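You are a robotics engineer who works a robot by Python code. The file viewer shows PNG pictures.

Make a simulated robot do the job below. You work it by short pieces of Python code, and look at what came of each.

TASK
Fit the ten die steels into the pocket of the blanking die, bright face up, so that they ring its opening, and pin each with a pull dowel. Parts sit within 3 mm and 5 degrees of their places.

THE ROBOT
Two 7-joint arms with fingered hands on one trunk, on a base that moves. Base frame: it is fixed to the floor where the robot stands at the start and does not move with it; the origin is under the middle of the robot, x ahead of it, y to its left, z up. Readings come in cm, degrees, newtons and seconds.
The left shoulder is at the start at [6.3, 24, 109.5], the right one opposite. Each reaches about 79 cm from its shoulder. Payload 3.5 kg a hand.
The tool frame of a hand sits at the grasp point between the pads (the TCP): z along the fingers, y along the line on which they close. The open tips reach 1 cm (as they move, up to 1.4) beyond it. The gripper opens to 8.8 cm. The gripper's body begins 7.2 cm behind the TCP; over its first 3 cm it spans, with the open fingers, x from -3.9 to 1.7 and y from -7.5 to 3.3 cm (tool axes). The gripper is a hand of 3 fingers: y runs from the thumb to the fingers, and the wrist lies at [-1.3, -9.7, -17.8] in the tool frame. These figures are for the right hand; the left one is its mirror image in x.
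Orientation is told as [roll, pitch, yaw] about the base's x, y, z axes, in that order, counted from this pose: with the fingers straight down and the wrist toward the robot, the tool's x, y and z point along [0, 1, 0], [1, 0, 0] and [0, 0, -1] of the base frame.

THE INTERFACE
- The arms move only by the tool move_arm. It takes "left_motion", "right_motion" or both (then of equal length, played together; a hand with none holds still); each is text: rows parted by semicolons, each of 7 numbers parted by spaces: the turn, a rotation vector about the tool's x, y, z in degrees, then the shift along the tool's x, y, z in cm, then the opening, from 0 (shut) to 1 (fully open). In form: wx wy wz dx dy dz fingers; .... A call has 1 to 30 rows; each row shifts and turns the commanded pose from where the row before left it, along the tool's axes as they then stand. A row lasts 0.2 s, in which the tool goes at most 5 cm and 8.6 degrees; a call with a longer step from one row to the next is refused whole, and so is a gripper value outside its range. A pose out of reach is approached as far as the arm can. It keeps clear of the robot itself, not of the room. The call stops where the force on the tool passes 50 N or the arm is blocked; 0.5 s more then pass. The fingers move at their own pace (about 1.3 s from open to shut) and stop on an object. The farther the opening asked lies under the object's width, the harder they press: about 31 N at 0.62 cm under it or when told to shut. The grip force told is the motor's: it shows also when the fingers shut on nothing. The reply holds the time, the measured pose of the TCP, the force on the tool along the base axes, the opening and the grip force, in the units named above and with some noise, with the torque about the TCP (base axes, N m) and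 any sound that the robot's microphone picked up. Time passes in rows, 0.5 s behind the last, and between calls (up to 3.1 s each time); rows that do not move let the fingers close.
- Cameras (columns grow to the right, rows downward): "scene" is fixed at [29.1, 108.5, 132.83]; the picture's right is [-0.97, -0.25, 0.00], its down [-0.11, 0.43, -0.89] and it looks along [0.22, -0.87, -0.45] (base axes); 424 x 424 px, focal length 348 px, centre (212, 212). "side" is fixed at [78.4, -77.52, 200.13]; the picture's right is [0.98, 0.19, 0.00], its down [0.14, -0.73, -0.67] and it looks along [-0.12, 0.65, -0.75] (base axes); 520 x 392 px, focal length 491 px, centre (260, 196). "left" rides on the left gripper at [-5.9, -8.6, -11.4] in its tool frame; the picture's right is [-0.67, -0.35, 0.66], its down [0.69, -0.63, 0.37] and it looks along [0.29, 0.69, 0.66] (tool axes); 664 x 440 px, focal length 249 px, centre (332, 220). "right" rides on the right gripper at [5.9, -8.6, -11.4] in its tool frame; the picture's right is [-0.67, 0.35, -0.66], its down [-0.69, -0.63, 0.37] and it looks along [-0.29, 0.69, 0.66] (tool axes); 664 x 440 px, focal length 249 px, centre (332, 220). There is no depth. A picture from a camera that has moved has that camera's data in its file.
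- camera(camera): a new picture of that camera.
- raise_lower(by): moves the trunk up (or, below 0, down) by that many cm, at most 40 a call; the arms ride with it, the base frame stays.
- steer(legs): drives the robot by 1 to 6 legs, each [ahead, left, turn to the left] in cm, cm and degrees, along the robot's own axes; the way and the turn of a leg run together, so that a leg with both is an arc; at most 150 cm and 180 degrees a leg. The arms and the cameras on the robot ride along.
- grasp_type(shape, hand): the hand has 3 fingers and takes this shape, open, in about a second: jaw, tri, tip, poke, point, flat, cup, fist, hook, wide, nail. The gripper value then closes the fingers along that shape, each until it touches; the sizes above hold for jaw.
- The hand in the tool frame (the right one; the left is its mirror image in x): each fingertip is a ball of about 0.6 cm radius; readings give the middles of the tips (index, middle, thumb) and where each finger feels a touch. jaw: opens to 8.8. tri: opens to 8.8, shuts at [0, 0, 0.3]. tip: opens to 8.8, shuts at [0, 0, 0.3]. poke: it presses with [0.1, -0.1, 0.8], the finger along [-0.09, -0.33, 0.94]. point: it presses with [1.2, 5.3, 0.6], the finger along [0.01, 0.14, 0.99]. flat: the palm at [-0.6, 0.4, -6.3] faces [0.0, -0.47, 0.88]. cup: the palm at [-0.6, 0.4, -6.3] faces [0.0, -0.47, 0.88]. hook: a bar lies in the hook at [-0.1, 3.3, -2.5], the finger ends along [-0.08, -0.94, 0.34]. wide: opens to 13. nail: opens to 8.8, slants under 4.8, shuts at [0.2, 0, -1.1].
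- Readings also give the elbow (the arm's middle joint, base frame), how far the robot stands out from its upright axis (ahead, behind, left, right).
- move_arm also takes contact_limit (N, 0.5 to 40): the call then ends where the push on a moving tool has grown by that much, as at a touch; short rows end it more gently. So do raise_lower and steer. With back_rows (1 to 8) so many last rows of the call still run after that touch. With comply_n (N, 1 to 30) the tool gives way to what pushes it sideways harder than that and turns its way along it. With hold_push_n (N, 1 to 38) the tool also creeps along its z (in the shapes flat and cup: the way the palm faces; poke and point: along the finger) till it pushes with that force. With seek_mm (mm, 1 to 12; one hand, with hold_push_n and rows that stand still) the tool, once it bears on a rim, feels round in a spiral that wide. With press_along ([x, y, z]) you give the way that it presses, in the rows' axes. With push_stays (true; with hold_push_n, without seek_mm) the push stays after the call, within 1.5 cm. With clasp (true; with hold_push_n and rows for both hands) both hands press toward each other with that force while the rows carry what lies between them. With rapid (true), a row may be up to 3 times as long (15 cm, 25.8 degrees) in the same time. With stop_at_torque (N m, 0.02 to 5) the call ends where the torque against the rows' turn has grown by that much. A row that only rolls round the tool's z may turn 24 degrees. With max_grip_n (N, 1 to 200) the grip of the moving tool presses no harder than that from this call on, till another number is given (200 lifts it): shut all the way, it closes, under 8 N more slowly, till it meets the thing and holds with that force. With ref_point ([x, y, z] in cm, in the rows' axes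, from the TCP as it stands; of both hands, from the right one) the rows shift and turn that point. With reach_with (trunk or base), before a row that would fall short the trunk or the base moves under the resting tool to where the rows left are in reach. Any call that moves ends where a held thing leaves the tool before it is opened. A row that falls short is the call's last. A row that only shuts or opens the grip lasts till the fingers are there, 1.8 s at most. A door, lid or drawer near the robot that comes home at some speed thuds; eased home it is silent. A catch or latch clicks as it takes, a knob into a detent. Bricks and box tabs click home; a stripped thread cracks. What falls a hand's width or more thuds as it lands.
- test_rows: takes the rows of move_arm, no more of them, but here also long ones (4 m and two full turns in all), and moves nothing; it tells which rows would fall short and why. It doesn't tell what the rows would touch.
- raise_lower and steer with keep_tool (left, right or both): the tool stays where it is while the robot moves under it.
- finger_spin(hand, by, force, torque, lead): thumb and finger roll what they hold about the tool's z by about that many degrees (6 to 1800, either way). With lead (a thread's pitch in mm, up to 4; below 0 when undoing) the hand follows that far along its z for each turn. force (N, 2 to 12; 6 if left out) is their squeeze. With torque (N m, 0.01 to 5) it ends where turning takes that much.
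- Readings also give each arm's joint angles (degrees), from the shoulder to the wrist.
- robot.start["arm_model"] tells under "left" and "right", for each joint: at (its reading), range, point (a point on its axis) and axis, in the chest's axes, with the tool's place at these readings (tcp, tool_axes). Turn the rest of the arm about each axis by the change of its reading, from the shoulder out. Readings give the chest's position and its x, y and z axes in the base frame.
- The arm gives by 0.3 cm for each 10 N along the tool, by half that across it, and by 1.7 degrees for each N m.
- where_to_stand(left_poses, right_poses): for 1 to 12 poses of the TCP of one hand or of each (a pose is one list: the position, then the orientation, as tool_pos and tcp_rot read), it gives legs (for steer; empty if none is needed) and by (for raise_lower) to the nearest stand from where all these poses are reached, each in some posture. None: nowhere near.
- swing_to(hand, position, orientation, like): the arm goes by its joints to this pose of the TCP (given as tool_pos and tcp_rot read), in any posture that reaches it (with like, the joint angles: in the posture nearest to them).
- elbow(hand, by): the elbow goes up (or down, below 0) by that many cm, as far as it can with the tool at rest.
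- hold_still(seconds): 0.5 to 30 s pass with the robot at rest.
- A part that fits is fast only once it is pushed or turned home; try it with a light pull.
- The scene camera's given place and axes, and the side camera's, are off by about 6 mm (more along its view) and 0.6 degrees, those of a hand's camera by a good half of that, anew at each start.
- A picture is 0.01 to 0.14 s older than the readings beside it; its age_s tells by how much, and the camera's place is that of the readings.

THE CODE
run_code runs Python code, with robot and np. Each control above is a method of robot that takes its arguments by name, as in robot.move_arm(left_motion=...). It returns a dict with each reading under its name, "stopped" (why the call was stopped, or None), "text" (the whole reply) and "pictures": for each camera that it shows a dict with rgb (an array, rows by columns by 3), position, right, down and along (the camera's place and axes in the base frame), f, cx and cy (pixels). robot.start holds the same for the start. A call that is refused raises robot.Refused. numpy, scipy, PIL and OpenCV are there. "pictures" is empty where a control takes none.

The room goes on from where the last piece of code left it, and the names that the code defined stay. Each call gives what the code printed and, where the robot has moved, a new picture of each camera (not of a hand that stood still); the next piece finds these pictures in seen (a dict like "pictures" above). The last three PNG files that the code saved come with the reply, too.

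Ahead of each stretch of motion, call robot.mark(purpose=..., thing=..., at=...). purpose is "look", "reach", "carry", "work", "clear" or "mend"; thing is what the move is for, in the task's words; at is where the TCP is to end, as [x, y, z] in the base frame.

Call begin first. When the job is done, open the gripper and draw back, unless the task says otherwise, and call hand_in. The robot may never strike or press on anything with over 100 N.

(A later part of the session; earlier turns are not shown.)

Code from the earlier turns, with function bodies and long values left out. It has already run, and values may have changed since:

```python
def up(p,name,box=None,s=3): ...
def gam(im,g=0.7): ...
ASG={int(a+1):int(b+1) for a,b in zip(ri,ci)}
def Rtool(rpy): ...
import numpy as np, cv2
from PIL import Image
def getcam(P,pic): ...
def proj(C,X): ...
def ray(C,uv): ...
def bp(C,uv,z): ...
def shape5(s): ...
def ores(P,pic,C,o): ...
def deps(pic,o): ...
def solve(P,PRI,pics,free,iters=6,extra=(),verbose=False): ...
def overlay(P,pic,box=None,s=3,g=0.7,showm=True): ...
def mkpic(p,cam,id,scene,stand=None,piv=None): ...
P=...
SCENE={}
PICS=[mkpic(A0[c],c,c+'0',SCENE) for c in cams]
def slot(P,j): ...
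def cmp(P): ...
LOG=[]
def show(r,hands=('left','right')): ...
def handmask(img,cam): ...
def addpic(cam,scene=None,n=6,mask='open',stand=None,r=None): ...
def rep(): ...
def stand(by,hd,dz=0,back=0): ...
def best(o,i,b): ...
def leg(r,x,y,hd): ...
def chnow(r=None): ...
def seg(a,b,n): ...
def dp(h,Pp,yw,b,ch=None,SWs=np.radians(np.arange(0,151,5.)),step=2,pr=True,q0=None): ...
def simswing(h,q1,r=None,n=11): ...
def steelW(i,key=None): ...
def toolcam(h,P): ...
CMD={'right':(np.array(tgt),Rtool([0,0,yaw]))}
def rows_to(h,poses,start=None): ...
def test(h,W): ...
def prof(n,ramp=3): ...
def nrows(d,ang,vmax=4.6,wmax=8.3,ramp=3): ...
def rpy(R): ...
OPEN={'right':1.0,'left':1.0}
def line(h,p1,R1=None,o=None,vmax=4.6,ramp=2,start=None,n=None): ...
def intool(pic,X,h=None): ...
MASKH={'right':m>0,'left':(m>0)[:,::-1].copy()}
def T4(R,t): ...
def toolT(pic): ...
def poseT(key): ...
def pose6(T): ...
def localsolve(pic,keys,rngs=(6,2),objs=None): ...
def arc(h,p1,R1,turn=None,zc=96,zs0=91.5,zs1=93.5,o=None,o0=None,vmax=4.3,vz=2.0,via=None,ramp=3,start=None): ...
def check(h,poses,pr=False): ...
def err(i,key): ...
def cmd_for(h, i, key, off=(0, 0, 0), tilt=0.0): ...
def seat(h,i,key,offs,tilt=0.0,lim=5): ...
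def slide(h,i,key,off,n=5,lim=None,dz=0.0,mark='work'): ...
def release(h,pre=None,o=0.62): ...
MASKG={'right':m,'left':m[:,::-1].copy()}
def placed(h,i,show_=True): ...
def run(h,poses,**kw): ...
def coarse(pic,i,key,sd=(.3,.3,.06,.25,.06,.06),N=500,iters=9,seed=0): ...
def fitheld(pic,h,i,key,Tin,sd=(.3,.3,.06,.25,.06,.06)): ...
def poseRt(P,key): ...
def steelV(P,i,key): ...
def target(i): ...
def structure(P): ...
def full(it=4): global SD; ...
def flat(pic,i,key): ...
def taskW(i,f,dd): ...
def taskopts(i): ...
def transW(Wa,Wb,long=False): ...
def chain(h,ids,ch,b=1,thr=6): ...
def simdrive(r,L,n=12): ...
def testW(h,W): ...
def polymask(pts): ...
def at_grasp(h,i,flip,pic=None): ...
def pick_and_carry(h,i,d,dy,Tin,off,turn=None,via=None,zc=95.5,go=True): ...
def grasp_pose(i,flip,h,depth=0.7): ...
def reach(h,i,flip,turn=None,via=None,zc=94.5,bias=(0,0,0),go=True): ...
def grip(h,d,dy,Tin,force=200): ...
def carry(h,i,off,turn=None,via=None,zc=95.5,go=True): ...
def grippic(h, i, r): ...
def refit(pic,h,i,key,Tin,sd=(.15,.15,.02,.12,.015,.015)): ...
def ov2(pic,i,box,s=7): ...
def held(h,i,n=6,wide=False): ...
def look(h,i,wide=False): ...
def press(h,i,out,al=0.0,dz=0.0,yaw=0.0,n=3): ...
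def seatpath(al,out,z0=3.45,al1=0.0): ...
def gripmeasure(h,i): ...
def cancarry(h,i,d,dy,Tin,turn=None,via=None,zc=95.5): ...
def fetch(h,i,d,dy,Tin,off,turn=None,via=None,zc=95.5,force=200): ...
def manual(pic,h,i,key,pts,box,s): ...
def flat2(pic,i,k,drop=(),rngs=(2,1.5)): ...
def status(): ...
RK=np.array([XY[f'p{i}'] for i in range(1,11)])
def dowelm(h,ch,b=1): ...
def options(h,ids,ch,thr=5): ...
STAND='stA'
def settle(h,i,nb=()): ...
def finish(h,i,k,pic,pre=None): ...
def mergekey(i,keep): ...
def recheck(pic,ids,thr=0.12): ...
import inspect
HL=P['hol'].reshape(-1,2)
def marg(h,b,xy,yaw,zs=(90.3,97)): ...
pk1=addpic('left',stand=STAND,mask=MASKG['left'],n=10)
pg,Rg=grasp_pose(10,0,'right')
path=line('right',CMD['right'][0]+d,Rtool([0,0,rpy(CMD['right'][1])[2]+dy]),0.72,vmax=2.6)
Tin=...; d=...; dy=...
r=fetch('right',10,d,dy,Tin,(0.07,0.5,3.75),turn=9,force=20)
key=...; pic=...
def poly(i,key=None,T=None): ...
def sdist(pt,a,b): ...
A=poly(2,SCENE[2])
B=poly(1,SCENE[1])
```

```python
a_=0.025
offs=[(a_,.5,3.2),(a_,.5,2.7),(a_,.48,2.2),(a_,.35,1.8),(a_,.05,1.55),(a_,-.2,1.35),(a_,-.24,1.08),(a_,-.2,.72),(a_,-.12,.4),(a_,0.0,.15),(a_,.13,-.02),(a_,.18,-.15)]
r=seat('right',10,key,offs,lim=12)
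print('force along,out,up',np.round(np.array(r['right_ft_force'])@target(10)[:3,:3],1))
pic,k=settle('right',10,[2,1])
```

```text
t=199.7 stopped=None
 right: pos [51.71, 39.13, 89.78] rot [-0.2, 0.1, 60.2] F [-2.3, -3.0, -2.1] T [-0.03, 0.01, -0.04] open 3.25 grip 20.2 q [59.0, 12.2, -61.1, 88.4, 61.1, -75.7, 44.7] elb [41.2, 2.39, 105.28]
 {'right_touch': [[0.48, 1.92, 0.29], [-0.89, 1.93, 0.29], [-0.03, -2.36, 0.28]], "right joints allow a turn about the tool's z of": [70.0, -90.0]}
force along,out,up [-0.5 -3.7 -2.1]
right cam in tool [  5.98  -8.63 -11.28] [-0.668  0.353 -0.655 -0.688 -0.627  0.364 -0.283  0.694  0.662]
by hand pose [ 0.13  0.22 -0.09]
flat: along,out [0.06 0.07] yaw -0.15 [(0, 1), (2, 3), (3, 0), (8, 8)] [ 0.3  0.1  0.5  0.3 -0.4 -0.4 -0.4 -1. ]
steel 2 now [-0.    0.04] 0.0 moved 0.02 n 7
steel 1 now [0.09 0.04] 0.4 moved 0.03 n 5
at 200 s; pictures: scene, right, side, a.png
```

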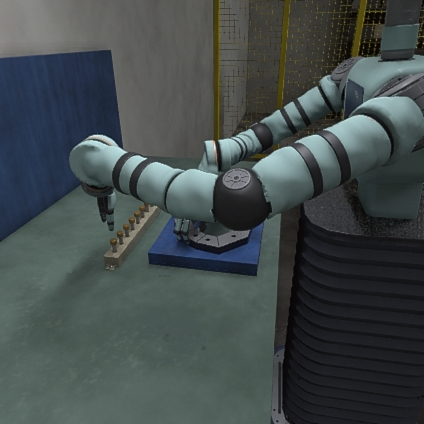

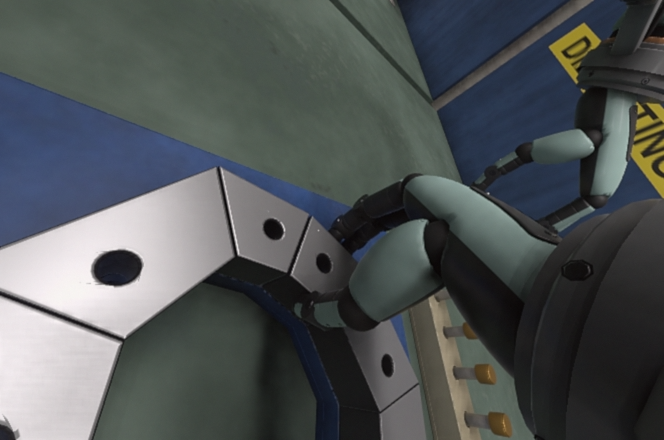

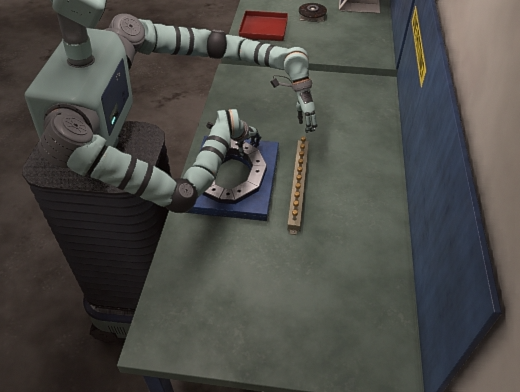

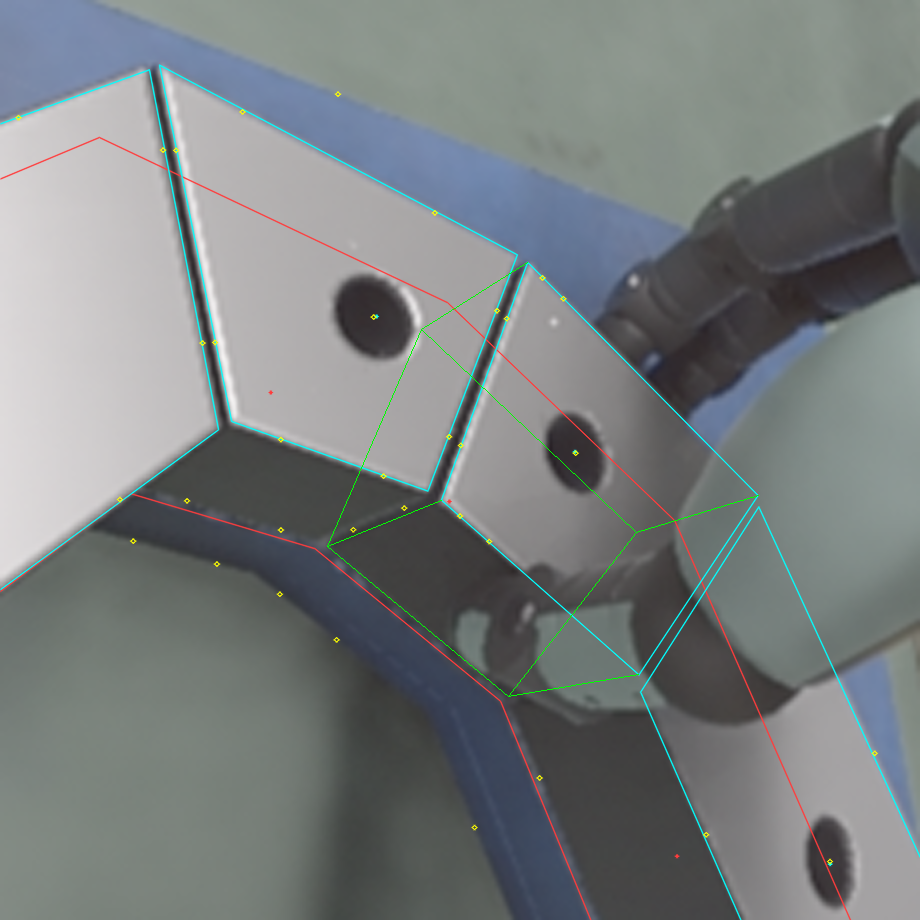

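```python
finish('right',10,k,pic)
pk2=PICS[-1]
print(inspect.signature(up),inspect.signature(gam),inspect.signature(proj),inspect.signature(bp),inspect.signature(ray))
def crop(pic,box,s,g=1.0):
    im=pic['img']; x0,y0,x1,y1=box
    a=cv2.resize(im[y0:y1,x0:x1],None,fx=s,fy=s,interpolation=cv2.INTER_CUBIC)
    return (np.clip(a/255,0,1)**g*255).astype(np.uint8)
Image.fromarray(crop(pk1,(350,140,460,350),5,0.7)).save('a.png')
Image.fromarray(crop(pk2,(410,300,540,440),7,0.7)).save('b.png')
```

```text
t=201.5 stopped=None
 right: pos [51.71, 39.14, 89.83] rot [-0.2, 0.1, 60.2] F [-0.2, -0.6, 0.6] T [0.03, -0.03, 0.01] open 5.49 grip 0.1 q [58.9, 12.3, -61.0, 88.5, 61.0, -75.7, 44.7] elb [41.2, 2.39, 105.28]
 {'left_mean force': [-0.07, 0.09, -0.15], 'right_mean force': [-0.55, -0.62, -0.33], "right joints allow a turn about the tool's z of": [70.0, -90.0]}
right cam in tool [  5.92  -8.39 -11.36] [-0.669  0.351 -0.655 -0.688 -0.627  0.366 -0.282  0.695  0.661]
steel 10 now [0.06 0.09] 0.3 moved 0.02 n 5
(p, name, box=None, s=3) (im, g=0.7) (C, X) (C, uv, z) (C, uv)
at 202 s; pictures: scene, right, side, a.png, b.png
```

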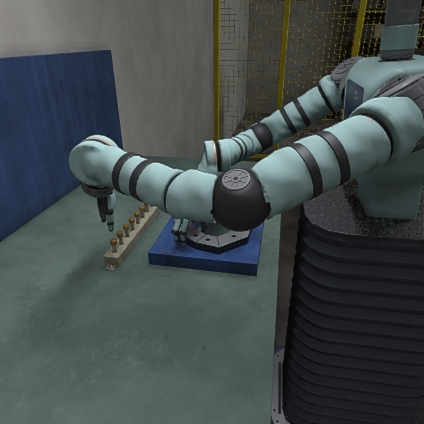

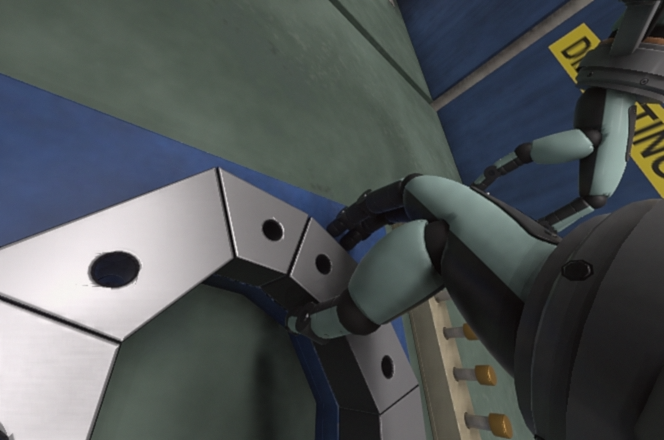

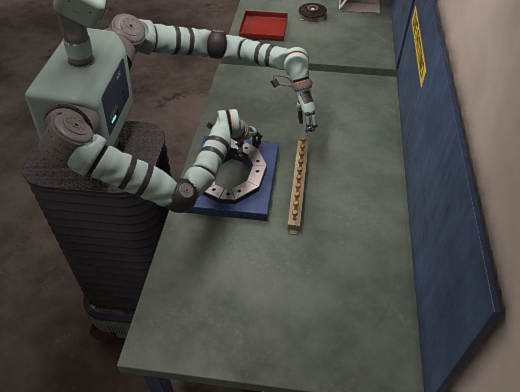

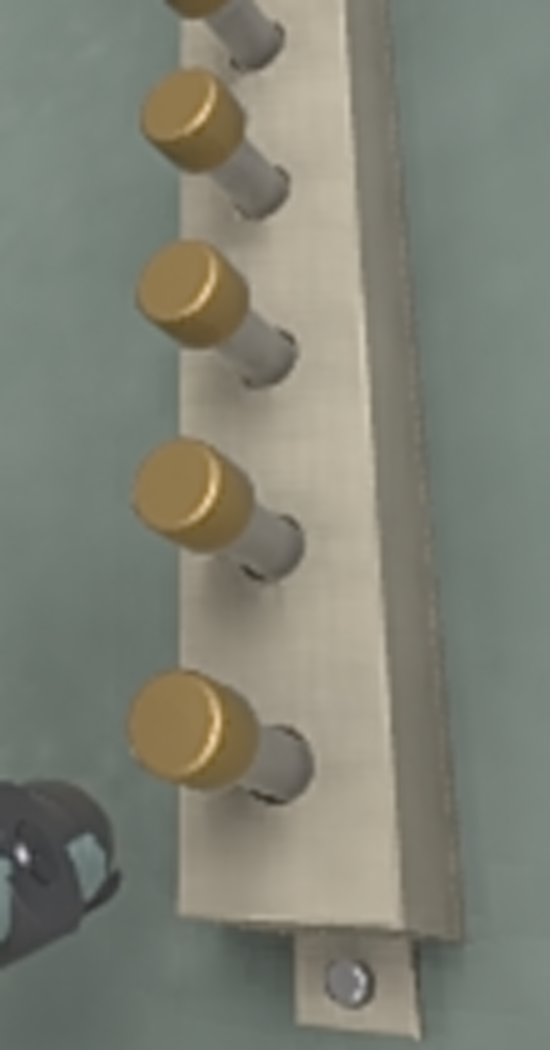

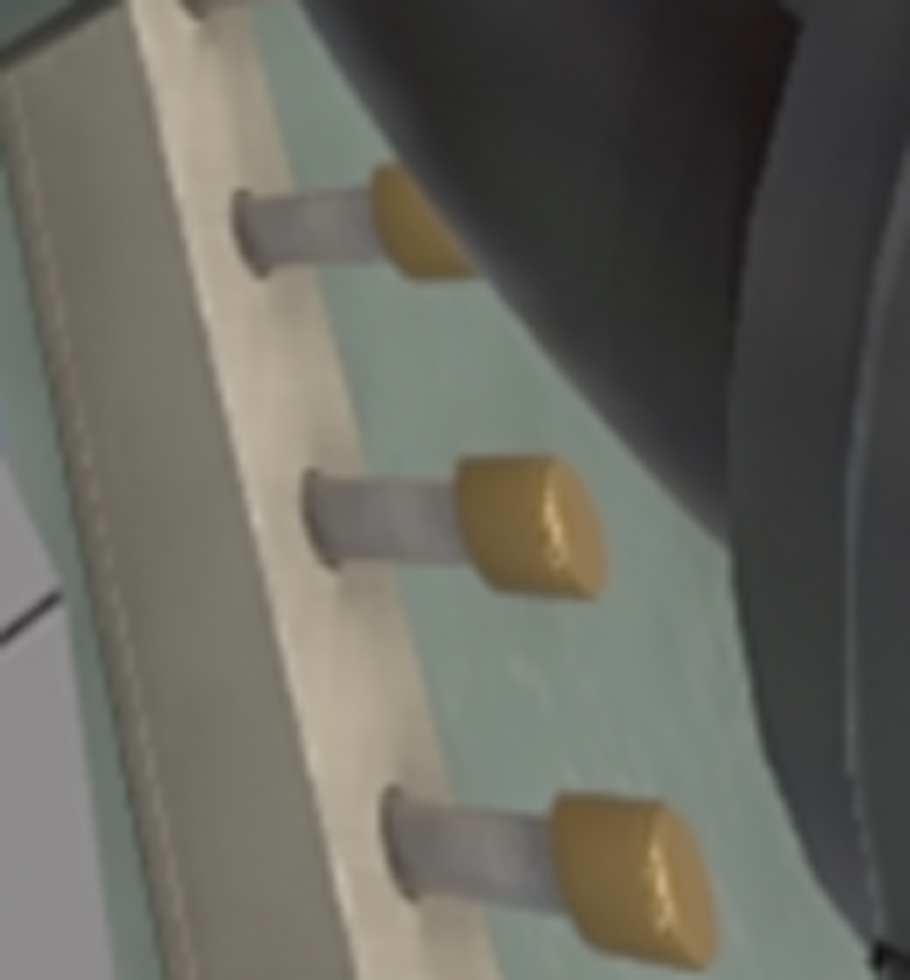

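```python
p1=np.r_[RK[9],96.0]
path=arc('right',p1,Rtool([0,0,42]),zc=96,zs0=92.6,zs1=93,o=0.38,o0=0.62)
if check('right',path,pr=True):
    robot.mark(purpose='reach',thing='pull dowel',at=p1.tolist()); r=run('right',path)
pk3=addpic('right',stand=STAND,mask=MASKG['right'],n=10); localsolve(pk3,[],(6,2)); print(np.round(P['pic_'+pk3['id']],3),len(pk3['M']))
```

```text
[51.7 39.2 90.4] [ 0.   0.  60.3] 0.62
[51.7 39.2 92. ] [ 0.   0.  60.3] 0.62
[52.4 38.4 93.8] [ 0.   0.  59.7] 0.38
[54.1 36.2 95.3] [ 0.  0. 58.] 0.38
[56.4 33.2 96. ] [ 0.   0.  55.8] 0.38
[58.8 30.  96. ] [ 0.   0.  53.5] 0.38
[61.2 26.9 96. ] [ 0.   0.  51.1] 0.38
[63.7 23.8 96. ] [ 0.   0.  48.8] 0.38
[66.1 20.6 96. ] [ 0.   0.  46.5] 0.38
[68.4 17.6 96. ] [ 0.   0.  44.2] 0.38
[70.1 15.4 96. ] [ 0.   0.  42.6] 0.38
[70.7 14.6 96. ] [ 0.  0. 42.] 0.38
12 rows: every row is in reach
t=205.0 stopped=None
 right: pos [70.8, 14.4, 96.0] rot [0.0, 0.1, 42.1] F [-0.2, -0.1, -0.2] T [0.02, -0.01, -0.03] open 3.29 grip 0.0 q [59.1, 39.4, -43.6, 79.0, 81.9, -72.8, 23.7] elb [42.0, -11.46, 110.84]
 {"right joints allow a turn about the tool's z of": [130.0, -60.0]}
right cam in tool [  6.04  -8.57 -11.39] [-0.671  0.349 -0.654 -0.685 -0.629  0.366 -0.284  0.694  0.662]
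[-0.009  0.01   0.021 -0.     0.    -0.   ] 5
at 205 s; pictures: scene, right, side
```

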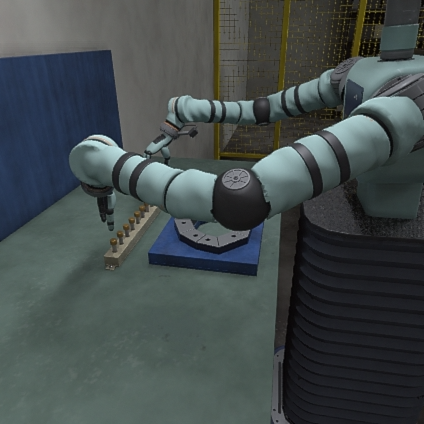

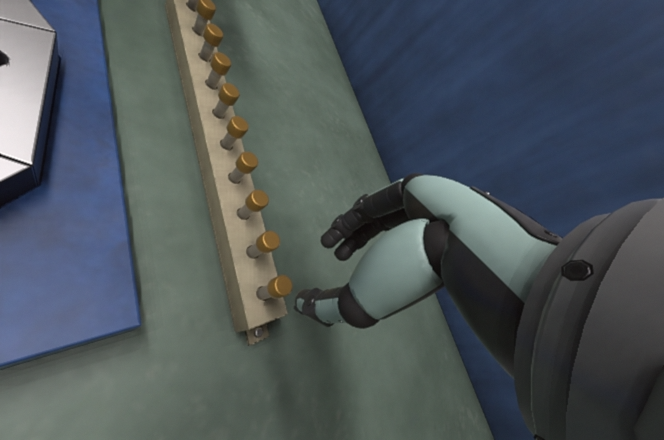

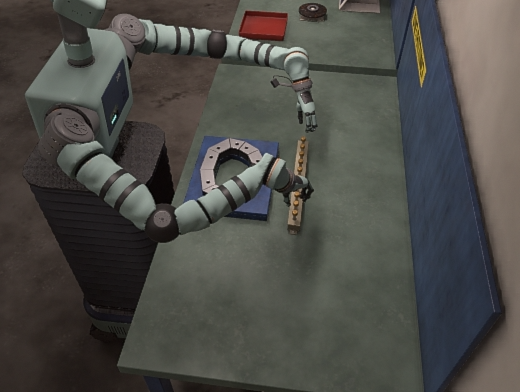

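```python
from scipy.optimize import least_squares
from scipy import ndimage as ndi
TH=np.linspace(0,2*np.pi,24,endpoint=False); DIRS=np.c_[np.cos(TH),np.sin(TH)]
def orange(pic):
    im=pic['img']; return (im[...,0]-im[...,2])/(im.sum(-1)+30)
def blob(pic,uv,thr=0.155,R=26,s=5):
    u,v=np.round(uv).astype(int); H_,W_=pic['img'].shape[:2]
    x0,y0,x1,y1=max(u-R,0),max(v-R,0),min(u+R,W_),min(v+R,H_)
    if x1-x0<10 or y1-y0<10: return None
    o=cv2.resize(orange(pic)[y0:y1,x0:x1],None,fx=s,fy=s,interpolation=cv2.INTER_CUBIC)
    m=ndi.binary_opening(o>thr,iterations=4); L,n=ndi.label(m)
    if n==0: return None
    cs=np.array(ndi.center_of_mass(m,L,range(1,n+1)))[:,::-1]/s+[x0,y0]; ar=ndi.sum(m,L,range(1,n+1))/s/s
    dd=np.linalg.norm(cs-uv,axis=1)+np.where(ar<15,99,0); j=dd.argmin()
    if dd[j]>12: return None
    yy,xx=np.nonzero(L==j+1); pts=np.c_[(xx+.5)/s+x0+PXO,(yy+.5)/s+y0+PXO]
    if xx.min()==0 or yy.min()==0 or xx.max()==L.shape[1]-1 or yy.max()==L.shape[0]-1: return None
    return (pts@DIRS.T).max(0)+0.5/s
def circ(c,ax,r,n=48):
    a=np.cross(ax,[1,0,0]); a/=np.linalg.norm(a); b=np.cross(ax,a); t=np.linspace(0,2*np.pi,n,endpoint=False)
    return c+r*(np.cos(t)[:,None]*a+np.sin(t)[:,None]*b)
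def headpts(top,ax,rh,hh,f=0.06):
    return np.vstack([circ(top,ax,rh-f),circ(top-ax*f,ax,rh),circ(top-ax*(hh-f),ax,rh),circ(top-ax*hh,ax,rh-f)])
def pr(C,X):
    o=proj(C,np.atleast_2d(X)); return o[0] if isinstance(o,tuple) else o
print(getcam(P,pk1)); print(proj(getcam(P,pk1),np.array([[*RK[0],90.35]])))
```

```text
{'R': array([[-0.75115683,  0.15594102,  0.64144042],
       [-0.13515085,  0.91478455, -0.38066188],
       [-0.64614059, -0.37262799, -0.66607111]]), 'c': array([ 59.76076001,  49.83276213, 106.75143562]), 'f': np.float64(249.43458264454202), 'cx': 332.0, 'cy': 220.0, 'k': np.float64(6.341565152302091e-07)}
[[388.98777533 289.92772849]]
at 205 s; pictures: none, as the robot has not moved
```

```python
PXO=0.0
Z=np.array([0,0,1.])
pks=[pk1,pk2,pk3]+[p_ for p_ in PICS if p_['id'] in('right74','right75')]
print([p_['id'] for p_ in pks],[p_['id'] for p_ in PICS[-8:]])
obs=[]
for pi,pic_ in enumerate(pks):
    C=getcam(P,pic_)
    for j in range(10):
        X=np.array([*RK[j],90.4]); 
        if ((X-C['c'])@C['R'][:,2])<3: continue
        uv=pr(C,X)[0]
        if not(5<uv[0]<659 and 5<uv[1]<435): continue
        if pic_ is not pk1 and pic_ is not pk3 and pic_['mask'][int(uv[1]),int(uv[0])]: continue
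        b_=blob(pic_,uv)
        if b_ is not None: obs.append((pi,j,b_))
print([(o[0],o[1]+1) for o in obs])
Cs=[getcam(P,p_) for p_ in pks]
def resid(x,full=False):
    zt,rh,hh=x[:3]; c0=x[3:5]; dv=x[5:7]; dl=x[7:27].reshape(10,2); dc=x[27:].reshape(-1,3); out=[]
    for pi,j,b_ in obs:
        uv=pr(Cs[pi],headpts(np.r_[c0+dv*j+dl[j],zt]-dc[pi],Z,rh,hh)); out.append((uv@DIRS.T).max(0)-b_)
    if full: return out
    return np.r_[np.concatenate(out)/0.4/2,dl.ravel()/0.04,dc.ravel()/0.06]
x0=np.r_[91.1,.8,1.3,RK[0],(RK[9]-RK[0])/9,np.zeros(20),np.zeros(3*len(pks))]
s_=least_squares(resid,x0,loss='soft_l1'); x=s_.x
print('ztop,rh,hh',np.round(x[:3],2),'c0',np.round(x[3:5],2),'dv',np.round(x[5:7],3),np.round(x[7:27].reshape(10,2),2).tolist(),np.round(x[27:].reshape(-1,3),2))
print([(o[0],o[1]+1,round(np.abs(r_).max(),1)) for o,r_ in zip(obs,resid(x,True))])
RK2=x[3:5]+x[5:7]*np.arange(10)[:,None]+x[7:27].reshape(10,2); print(np.round(RK2-RK,2))
def drawdowel(im,C,top,ax,box,s,rh,hh,rs,L,col=(0,255,255)):
    for X in (headpts(top,ax,rh,hh),np.vstack([circ(top-ax*hh,ax,rs),circ(top-ax*L,ax,rs)])):
        uv=((pr(C,X)-box[:2])*s).astype(np.int32); cv2.polylines(im,[cv2.convexHull(uv)],True,col,1)
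ims=[]
for pic_,pi,box,s in [(pk1,0,(350,180,440,320),6),(pk2,1,(430,300,530,440),6),(pk3,2,(215,180,315,320),6)]:
    im=crop(pic_,box,s,0.7).copy()
    for j in range(10):
        top=np.r_[RK2[j],x[0]]-x[27:].reshape(-1,3)[pi]
        if ((top-Cs[pi]['c'])@Cs[pi]['R'][:,2])>3: drawdowel(im,Cs[pi],top,Z,np.array(box),s,x[1],x[2],0.5,x[0]-87.3)
    ims.append(im)
Image.fromarray(np.hstack(ims)).save('a.png')
```

```text
['left71', 'right77', 'right78', 'right74', 'right75'] ['left71', 'right72', 'right73', 'right74', 'right75', 'right76', 'right77', 'right78']
[(0, 1), (0, 2), (0, 3), (0, 4), (0, 5), (0, 6), (0, 7), (1, 4), (1, 5), (1, 6), (2, 3), (2, 4), (2, 5), (2, 6), (2, 7), (2, 8), (2, 9), (2, 10), (4, 4), (4, 5), (4, 6)]
ztop,rh,hh [90.95  0.72  1.14] c0 [68.95 46.8 ] dv [ 0.2  -3.59] [[0.03, 0.0], [0.01, 0.0], [-0.01, -0.0], [-0.02, 0.0], [-0.01, -0.0], [-0.02, -0.0], [-0.02, -0.01], [-0.0, 0.0], [0.01, 0.0], [0.02, 0.0]] [[ 0.02  0.   -0.04]
 [-0.02 -0.01  0.04]
 [ 0.02  0.02 -0.05]
 [ 0.    0.   -0.  ]
 [-0.02 -0.01  0.06]]
[(0, 1, np.float64(0.9)), (0, 2, np.float64(0.7)), (0, 3, np.float64(0.5)), (0, 4, np.float64(0.5)), (0, 5, np.float64(0.4)), (0, 6, np.float64(0.6)), (0, 7, np.float64(0.8)), (1, 4, np.float64(8.8)), (1, 5, np.float64(0.7)), (1, 6, np.float64(0.6)), (2, 3, np.float64(0.8)), (2, 4, np.float64(1.1)), (2, 5, np.float64(0.7)), (2, 6, np.float64(0.9)), (2, 7, np.float64(0.5)), (2, 8, np.float64(0.7)), (2, 9, np.float64(0.5)), (2, 10, np.float64(0.5)), (4, 4, np.float64(0.8)), (4, 5, np.float64(0.8)), (4, 6, np.float64(0.5))]
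[[ 0.04 -0.26]
 [ 0.04 -0.18]
 [ 0.01 -0.18]
 [-0.04 -0.1 ]
 [-0.01 -0.12]
 [-0.03 -0.12]
 [-0.   -0.12]
 [ 0.01 -0.06]
 [ 0.04 -0.1 ]
 [ 0.03 -0.07]]
at 205 s; pictures: a.png
```

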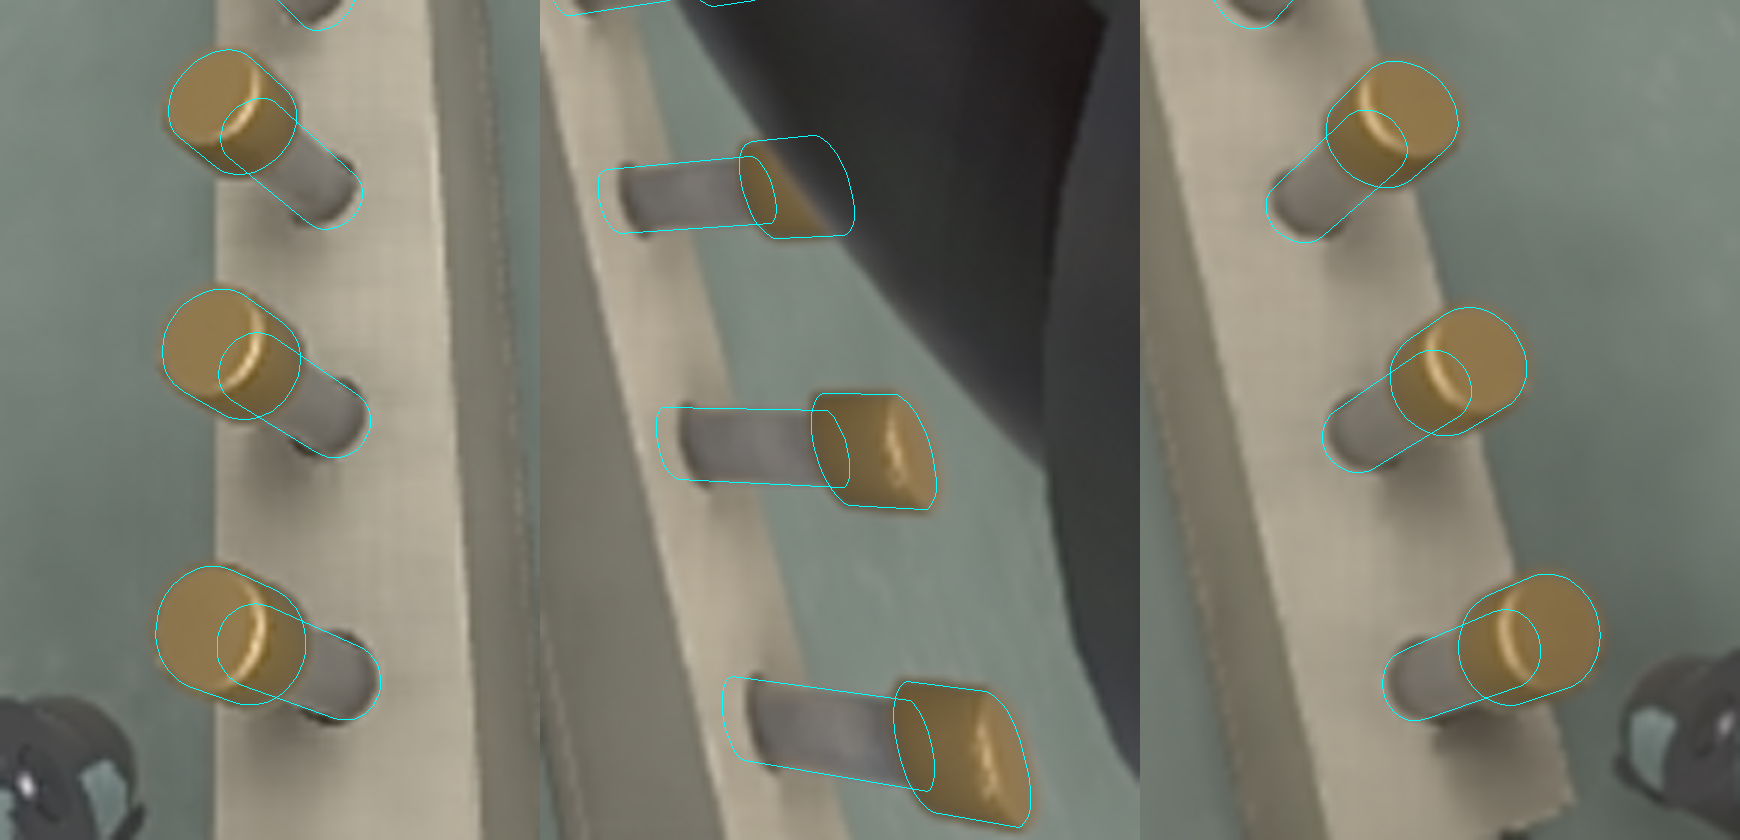

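```python
RK=RK2.copy(); ZT=90.97; RH=0.74; HH=1.18
def patch(pic,c,z,half=1.2,n=300,g=0.6):
    C=getcam(P,pic); t=np.linspace(-half,half,n); X,Y=np.meshgrid(t,-t); W=np.c_[X.ravel()+c[0],Y.ravel()+c[1],np.full(n*n,z)]
    uv=proj(C,W)-0.5; im=cv2.remap(pic['img'],uv[:,0].reshape(n,n).astype(np.float32),uv[:,1].reshape(n,n).astype(np.float32),cv2.INTER_CUBIC)
    im=(np.clip(im/255,0,1)**g*255).astype(np.uint8).copy()
    for r_,col in [(0.5,(0,255,0)),(0.6,(255,0,0))]: cv2.circle(im,(n//2,n//2),int(round(r_/half*n/2)),col,1)
    return im
SL={v:k_ for k_,v in ASG.items()}
byid={p_['id']:p_ for p_ in PICS}
row1=[patch(pk2,poseT(SCENE[SL[j]])[:2,3],90.27) for j in (10,1,2,3)]+[patch(byid['left70'],poseT(SCENE[SL[j]])[:2,3],90.27) for j in (10,)]
# floor holes, from pictures in which they were open
cands=[]
for j in range(1,11):
    best=None
    for p_ in PICS:
        if p_['cam'] not in('left','right') or 'M' not in p_: continue
        if any(np.linalg.norm(poseT(v)[:2,3]-HL[j-1])<9 for v in p_['scene'].values()): continue
        C=getcam(P,p_); X=np.r_[HL[j-1],87.2]; dep=(X-C['c'])@C['R'][:,2]
        if dep<3: continue
        uv=proj(C,X[None])[0]
        if 15<uv[0]<650 and 15<uv[1]<425 and not p_['mask'][int(uv[1]),int(uv[0])]:
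            dd=np.linalg.norm(X-C['c'])
            if best is None or dd<best[0]: best=(dd,j,p_)
    if best: cands.append(best)
cands.sort(key=lambda a:a[0]); print([(round(a[0]),a[1],a[2]['id']) for a in cands])
row2=[patch(a[2],HL[a[1]-1],P['z'][1],g=0.45) for a in cands[:5]]
print(P['z'])
Image.fromarray(np.vstack([np.hstack(row1),np.hstack(row2)])).save('a.png')
```

```text
[(17, 4, 'left40'), (18, 2, 'right56'), (20, 3, 'left40'), (21, 1, 'right13'), (23, 8, 'right13'), (26, 7, 'right13'), (33, 5, 'right23'), (43, 9, 'left0'), (43, 10, 'left0'), (51, 6, 'left0')]
[84.94110877 87.07897368 88.19441631  3.08056145  0.10400277  0.01124886]
at 205 s; pictures: a.png
```

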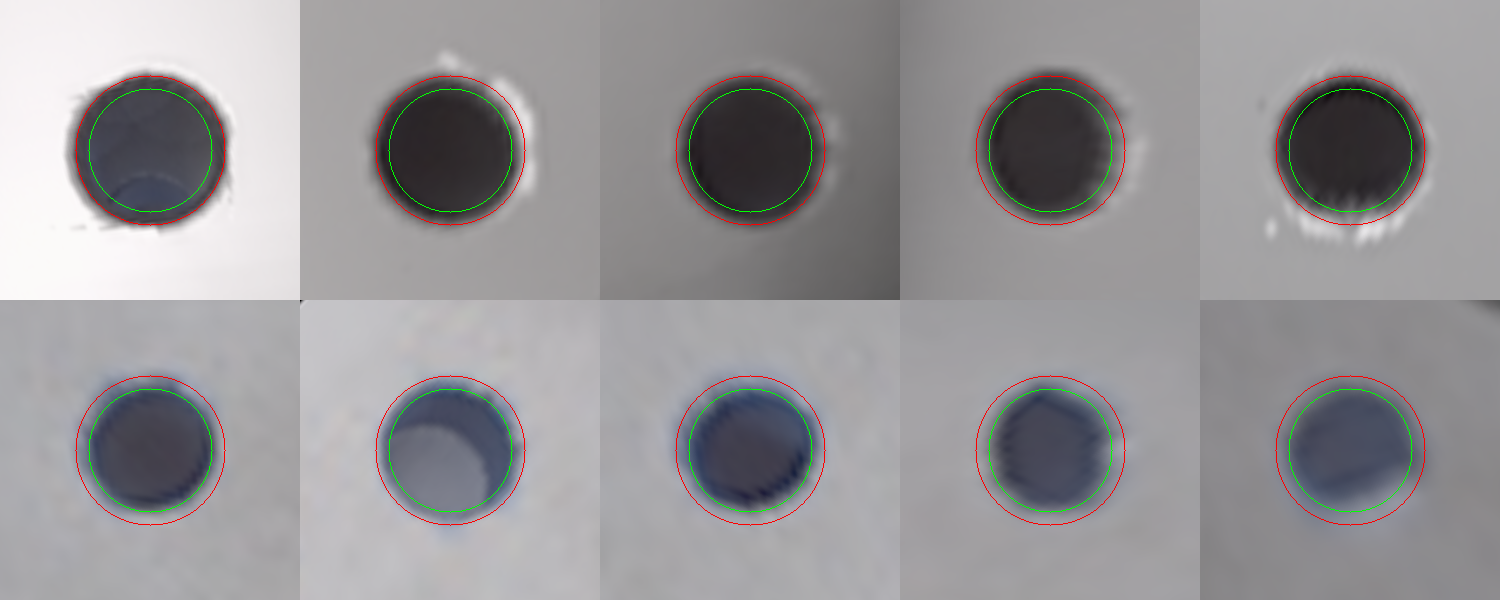

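```python
HOFF={'left':np.array([0.2,0.05,0]),'right':np.array([-0.2,0.05,0])}
def headfit(pic,j,zt=None,use=None):
    C=getcam(P,pic); zt=ZT if zt is None else zt; b_=blob(pic,pr(C,np.r_[RK[j],zt-HH/2])[0])
    if b_ is None: print('no blob'); return RK[j].copy()
    f_=lambda x:((pr(C,headpts(np.r_[x,zt],Z,0.72,1.14))@DIRS.T).max(0)-b_)
    s_=least_squares(f_,RK[j],loss='soft_l1',f_scale=0.5); print('head',j+1,np.round(s_.x-RK[j],2),'res',np.round(np.abs(f_(s_.x)).max(),1)); return s_.x if np.abs(f_(s_.x)).max()<2 else RK[j].copy()
def takedowel(h,j,pic,yaw,force=12,o=0.30,zg=90.8):
    xy=headfit(pic,j); Tt=toolT(pic); p,R=CMD[h]; Rg=Rtool([0,0,yaw]); pg=np.r_[xy,zg]-Rg@HOFF[h]
    print('cmd-vis',np.round(p-Tt[:3,3],2))
    pc=pg+(p-Tt[:3,3]); path=line(h,pc,Rg,o,vmax=1.7)
    path+=[(pc,Rg,0.0)]
    if not check(h,path): return None
    robot.mark(purpose='reach',thing='pull dowel',at=pg.tolist()); return run(h,path,max_grip_n=force)
r=takedowel('left',0,pk1,-46)
pg1=addpic('left',stand=STAND,mask=MASKH['left'],n=8); localsolve(pg1,[],(6,2)); print(np.round(P['pic_'+pg1['id']],3),np.round(toolT(pg1)[:3,3],2))
im=crop(pg1,(290,220,420,330),7,0.7).copy(); drawdowel(im,getcam(P,pg1),np.r_[RK[0],ZT],Z,np.array((290,220,420,330)),7,RH,HH,0.5,ZT-87.7); Image.fromarray(im).save('a.png')
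```

```text
head 1 [-0.01 -0.01] res 0.9
cmd-vis [-0.1  -0.09 -0.07]
6 rows: every row is in reach
t=207.4 stopped=None
 left: pos [68.6, 46.62, 90.72] rot [-0.1, -0.2, -46.3] F [-0.6, -0.1, -1.5] T [-0.02, -0.03, 0.01] open 0.79 grip 8.3 q [54.6, 40.8, -41.2, 66.9, -120.8, 67.8, 132.2] elb [34.71, 62.7, 109.31]
 {'left_touch': [[-0.06, 0.05, 0.2], [0.95, 0.8, 0.43], [0.12, -0.35, 0.24]], "left joints allow a turn about the tool's z of": [40.0, -30.0]}
left cam in tool [ -6.06  -8.69 -11.34] [-0.67  -0.349  0.655  0.686 -0.629  0.366  0.285  0.694  0.661]
[-0.024  0.113 -0.076  0.     0.    -0.001] [68.38 46.68 90.58]
at 207 s; pictures: scene, left, side, a.png
```

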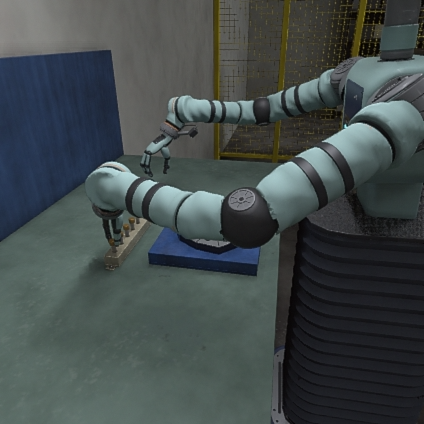

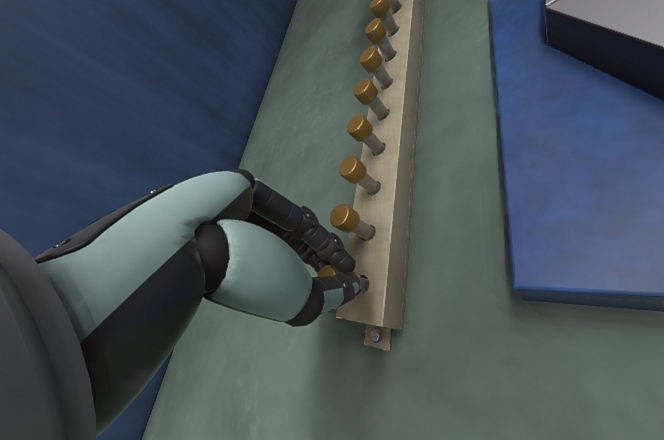

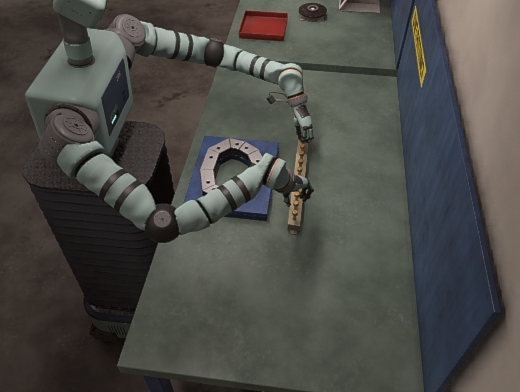

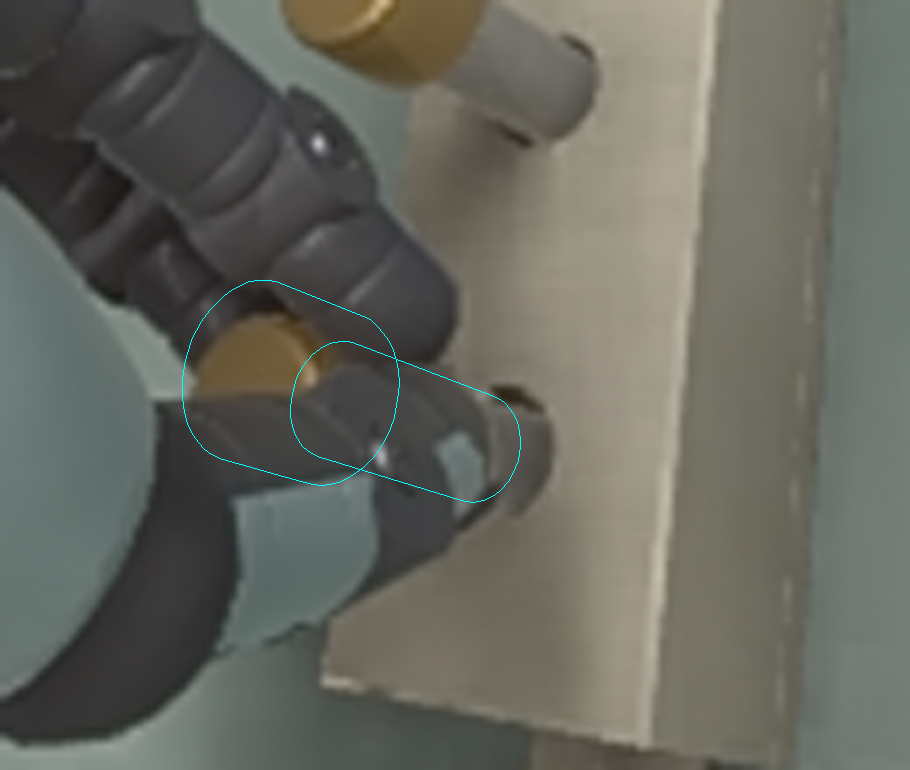

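```python
INRACK=set(range(10))
def rackcam(pic,skip=(),pr_=True,sdp=0.15,sda=0.15):
    # refine the picture's pose from the dowel heads in the rack (and keep the die edges through the prior)
    kk='pic_'+pic['id']; C=getcam(P,pic); ob=[]
    for j in INRACK:
        if j in skip: continue
        X=np.r_[RK[j],ZT-HH/2]
        if ((X-C['c'])@C['R'][:,2])<3: continue
        uv=pr(C,X)[0]
        if not(5<uv[0]<659 and 5<uv[1]<435): continue
        b_=blob(pic,uv)
        if b_ is not None: ob.append((j,b_))
    x0=P[kk].copy()
    def f_(x,full=False):
        P[kk]=x; C=getcam(P,pic); o=[(pr(C,headpts(np.r_[RK[j],ZT],Z,0.72,1.14))@DIRS.T).max(0)-b_ for j,b_ in ob]
        if full: return o
        return np.r_[np.concatenate(o)/0.4/2.5,x[:3]/sdp,np.degrees(x[3:])/sda]
    s_=least_squares(f_,x0,loss='soft_l1',x_scale=[.1]*3+[.002]*3); o=f_(s_.x,True)
    if pr_: print('pic',np.round(x0[:3],2),'->',np.round(s_.x[:3],2),np.round(np.degrees(s_.x[3:]),2),[(j+1,round(np.abs(r_).max(),1)) for (j,_),r_ in zip(ob,o)],'tool',np.round(toolT(pic)[:3,3],2))
rackcam(pg1,skip=(0,)); Tt=toolT(pg1); print('head in tool (rack place)',np.round(np.linalg.inv(Tt)@np.r_[RK[0],ZT,1],2), CMD['left'][0], LOG[-1]['left_fingertips'])
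rackcam(pk1); print(np.round(toolT(pk1)[:3,3],2),pk1['tool'][0],pg1['tool'][0])
box=np.array((290,190,420,330)); im=crop(pg1,box,6,0.7).copy(); C=getcam(P,pg1)
for j in (0,1): drawdowel(im,C,np.r_[RK[j],ZT],Z,box,6,RH,HH,0.5,ZT-87.7)
for t in LOG[-1]['left_fingertips']:
    uv=(pr(toolcam('left',P),np.array(t,float))[0]-box[:2])*6; cv2.circle(im,tuple(uv.astype(int).tolist()),int(0.6*249/13.8*6),(255,0,0),1)
Image.fromarray(im).save('a.png')
print([np.round(p_['pictures']['left']['position'],2).tolist() for p_ in [robot.camera(camera='left') for _ in range(3)]])
```

```text
pic [-0.02  0.11 -0.08] -> [0.16 0.12 0.06] [-0.02  0.   -0.04] [(2, np.float64(0.8)), (3, np.float64(0.9)), (4, np.float64(0.6)), (5, np.float64(0.5)), (6, np.float64(0.6))] tool [68.56 46.69 90.72]
head in tool (rack place) [ 0.38  0.21 -0.25  1.  ] [68.69078261 46.60081783 90.73353997] [[-0.54, 0.32, 0.3], [0.88, 1.26, 0.43], [-0.14, -0.78, 0.21]]
pic [0.05 0.21 0.08] -> [0.06 0.21 0.05] [-0.05 -0.   -0.02] [(1, np.float64(0.9)), (2, np.float64(0.8)), (3, np.float64(0.6)), (4, np.float64(0.5)), (5, np.float64(0.5)), (6, np.float64(0.6)), (7, np.float64(0.7))] tool [69.05 47.15 96.04]
[69.05 47.15 96.04] [68.89 47.17 96.02] [68.6  46.62 90.72]
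[[58.2, 48.76, 102.04], [58.2, 48.76, 102.04], [58.2, 48.76, 102.04]]
at 207 s; pictures: a.png
```

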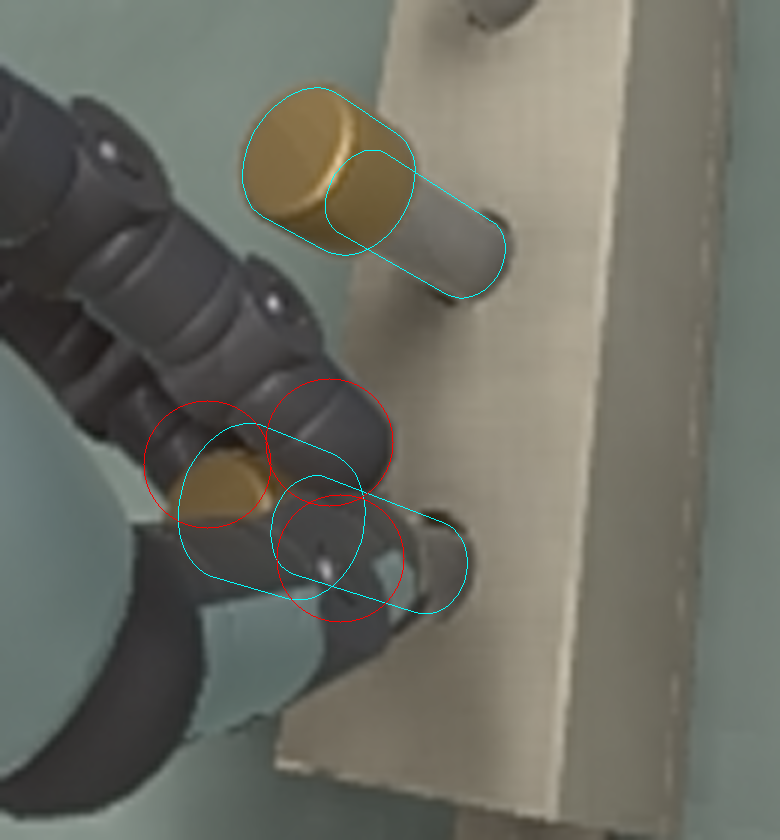

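```python
print('jaw tips',LOG[-1]['right_fingertips'])
robot.mark(purpose='reach',thing='pull dowel',at=np.r_[RK[9],90.8].tolist())
r=robot.grasp_type(shape='tri',hand='right'); show(r,('right',)); print(r['right_fingertips'],r['right_shape']); print(r['text'][:1500]); OPEN['right']=1.0
```

```text
jaw tips [[0.51, 2.23, 0.31], [-0.9, 2.28, 0.33], [0.01, -2.3, 0.24]]
t=208.3 stopped=None
 right: pos [70.8, 14.36, 95.99] rot [0.0, 0.0, 42.1] F [-0.4, 0.5, 0.5] T [0.01, -0.01, -0.04] open 8.69 grip 0.1 q [59.1, 39.4, -43.6, 79.0, 81.9, -72.8, 23.7] elb [42.0, -11.46, 110.84]
 {'left_touch': [None, [0.86, 0.79, 0.41], [0.07, -0.31, 0.13]]}
[[0.63, 4.83, 0.28], [-0.76, 4.94, 0.26], [0.01, -5.05, 0.24]] tri
time: 208.3
left_tool_pos: [68.59, 46.58, 90.74]
left_tcp_rot: [-0.1, -0.3, -46.4]
left_ft_force: [-0.1, -2.5, -0.8]
left_wrist_torque: [0.0, -0.01, -0.05]
left_opening: 0.76
left_grip_force: 8.3
left_shape: jaw
left_fingertips: [[-0.46, 0.19, 0.13], [0.88, 1.26, 0.43], [-0.18, -0.73, 0.06]]
left_touch: [-, [0.86, 0.79, 0.41], [0.07, -0.31, 0.13]]
left_joint angles: [54.6, 40.8, -41.2, 66.9, -120.8, 67.8, 132.2]
left_elbow: [34.71, 62.7, 109.31]
right_tool_pos: [70.8, 14.36, 95.99]
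right_tcp_rot: [0.0, 0.0, 42.1]
right_ft_force: [-0.4, 0.5, 0.5]
right_wrist_torque: [0.01, -0.01, -0.04]
right_opening: 8.69
right_grip_force: 0.1
right_shape: tri
right_fingertips: [[0.63, 4.83, 0.28], [-0.76, 4.94, 0.26], [0.01, -5.05, 0.24]]
right_joint angles: [59.1, 39.4, -43.6, 79.0, 81.9, -72.8, 23.7]
right_elbow: [42.0, -11.46, 110.84]
trunk travel left (down, up): [-29.2, 16.3]
robot x, y, heading: [9.38, 22.73, 4.4]
stands out: [66.3, 24.5, 45.5, 44.4]
chest position: [9.1, 22.82, 121.47]
chest axes: [[0.9942, 0.0775, -0.0751], [-0.0777, 0.997, 0.0002], [0.0749, 0.0057, 0.9972]]
at 208 s; pictures: scene, right, side
```

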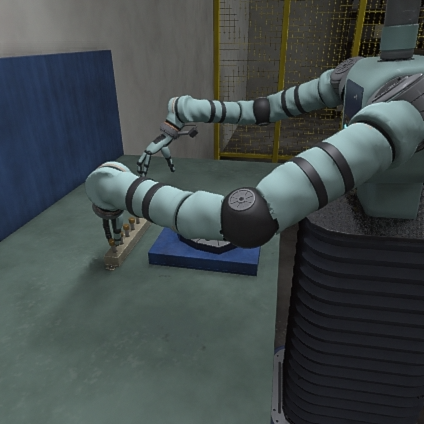

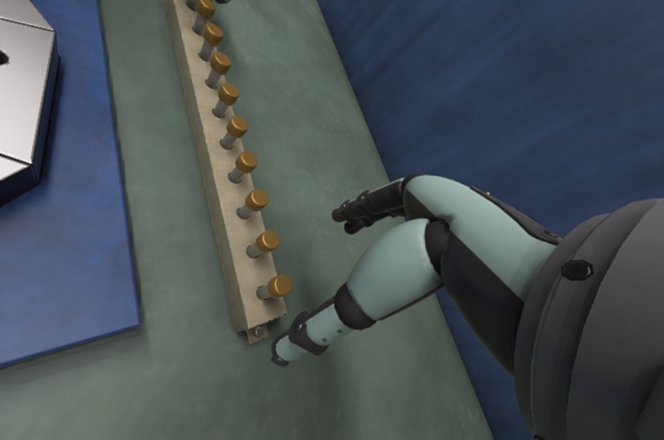

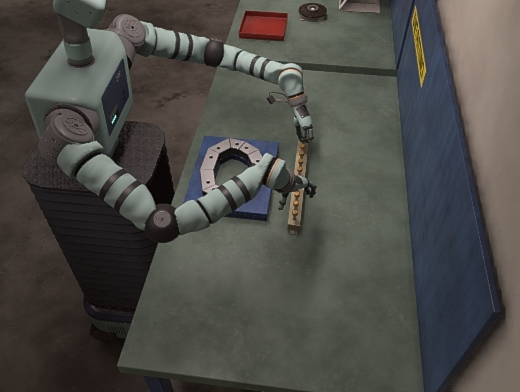

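```python
HOFF={'left':np.array([0.05,0.05,0]),'right':np.array([-0.05,0.05,0])}
p,R=CMD['left']; pn=p+R@np.array([0.36,0.16,0])+[0,0,0.08]
robot.mark(purpose='mend',thing='pull dowel',at=pn.tolist())
r=run('left',[(p,R,0.3),(pn,R,0.3)])
r=robot.grasp_type(shape='tri',hand='left'); show(r,('left',)); print(r['left_fingertips']); OPEN['left']=1.0
def athead(h,j):
    pic=addpic(h,stand=STAND,mask=MASKG[h],n=8); localsolve(pic,[],(6,2)); rackcam(pic,skip=(j,)); xy=headfit(pic,j); Tt=toolT(pic)
    q=(np.linalg.inv(Tt)@np.r_[xy,ZT,1])[:3]; q0=(np.linalg.inv(Tt)@np.r_[RK[j],ZT,1])[:3]; print('head top in tool',np.round(q,2),'by rack',np.round(q0,2))
    box=np.array((290,190,420,330) if h=='left' else (244,190,374,330)); im=crop(pic,box,5,0.7).copy(); C=getcam(P,pic)
    drawdowel(im,C,np.r_[xy,ZT],Z,box,5,RH,HH,0.5,ZT-87.7); Image.fromarray(im).save('a.png'); return pic,q,q0
pic,q,q0=athead('left',0)
```

```text
t=210.6 stopped=None
 left: pos [68.95, 46.81, 90.92] rot [-0.1, -0.2, -46.3] F [0.3, 1.0, -0.1] T [-0.01, 0.0, -0.03] open 2.56 grip 0.1 q [55.2, 40.6, -41.2, 65.7, -120.3, 68.0, 131.3] elb [35.03, 62.84, 109.72]
 {"left joints allow a turn about the tool's z of": [30.0, -30.0]}
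t=211.5 stopped=None
 left: pos [68.95, 46.82, 90.92] rot [-0.1, -0.2, -46.3] F [-0.8, 0.0, 0.2] T [-0.01, 0.02, 0.02] open 8.18 grip 0.1 q [55.2, 40.6, -41.2, 65.7, -120.3, 68.0, 131.3] elb [35.03, 62.84, 109.72]
[[-0.72, 4.9, 0.32], [0.77, 4.98, 0.42], [-0.04, -4.87, 0.18]]
left cam in tool [ -5.88  -8.68 -11.36] [-0.669 -0.348  0.657  0.686 -0.63   0.365  0.287  0.695  0.66 ]
pic [-0.07  0.03  0.01] -> [-0.04  0.   -0.02] [-0.03  0.   -0.07] [(2, np.float64(0.9)), (3, np.float64(0.8)), (4, np.float64(0.6)), (5, np.float64(0.7)), (6, np.float64(0.8))] tool [68.88 46.91 90.88]
head 1 [0.25 0.31] res 1.1
head top in tool [ 0.4   0.1  -0.09] by rack [-0.    0.15 -0.09]
at 212 s; pictures: scene, left, side, a.png
```

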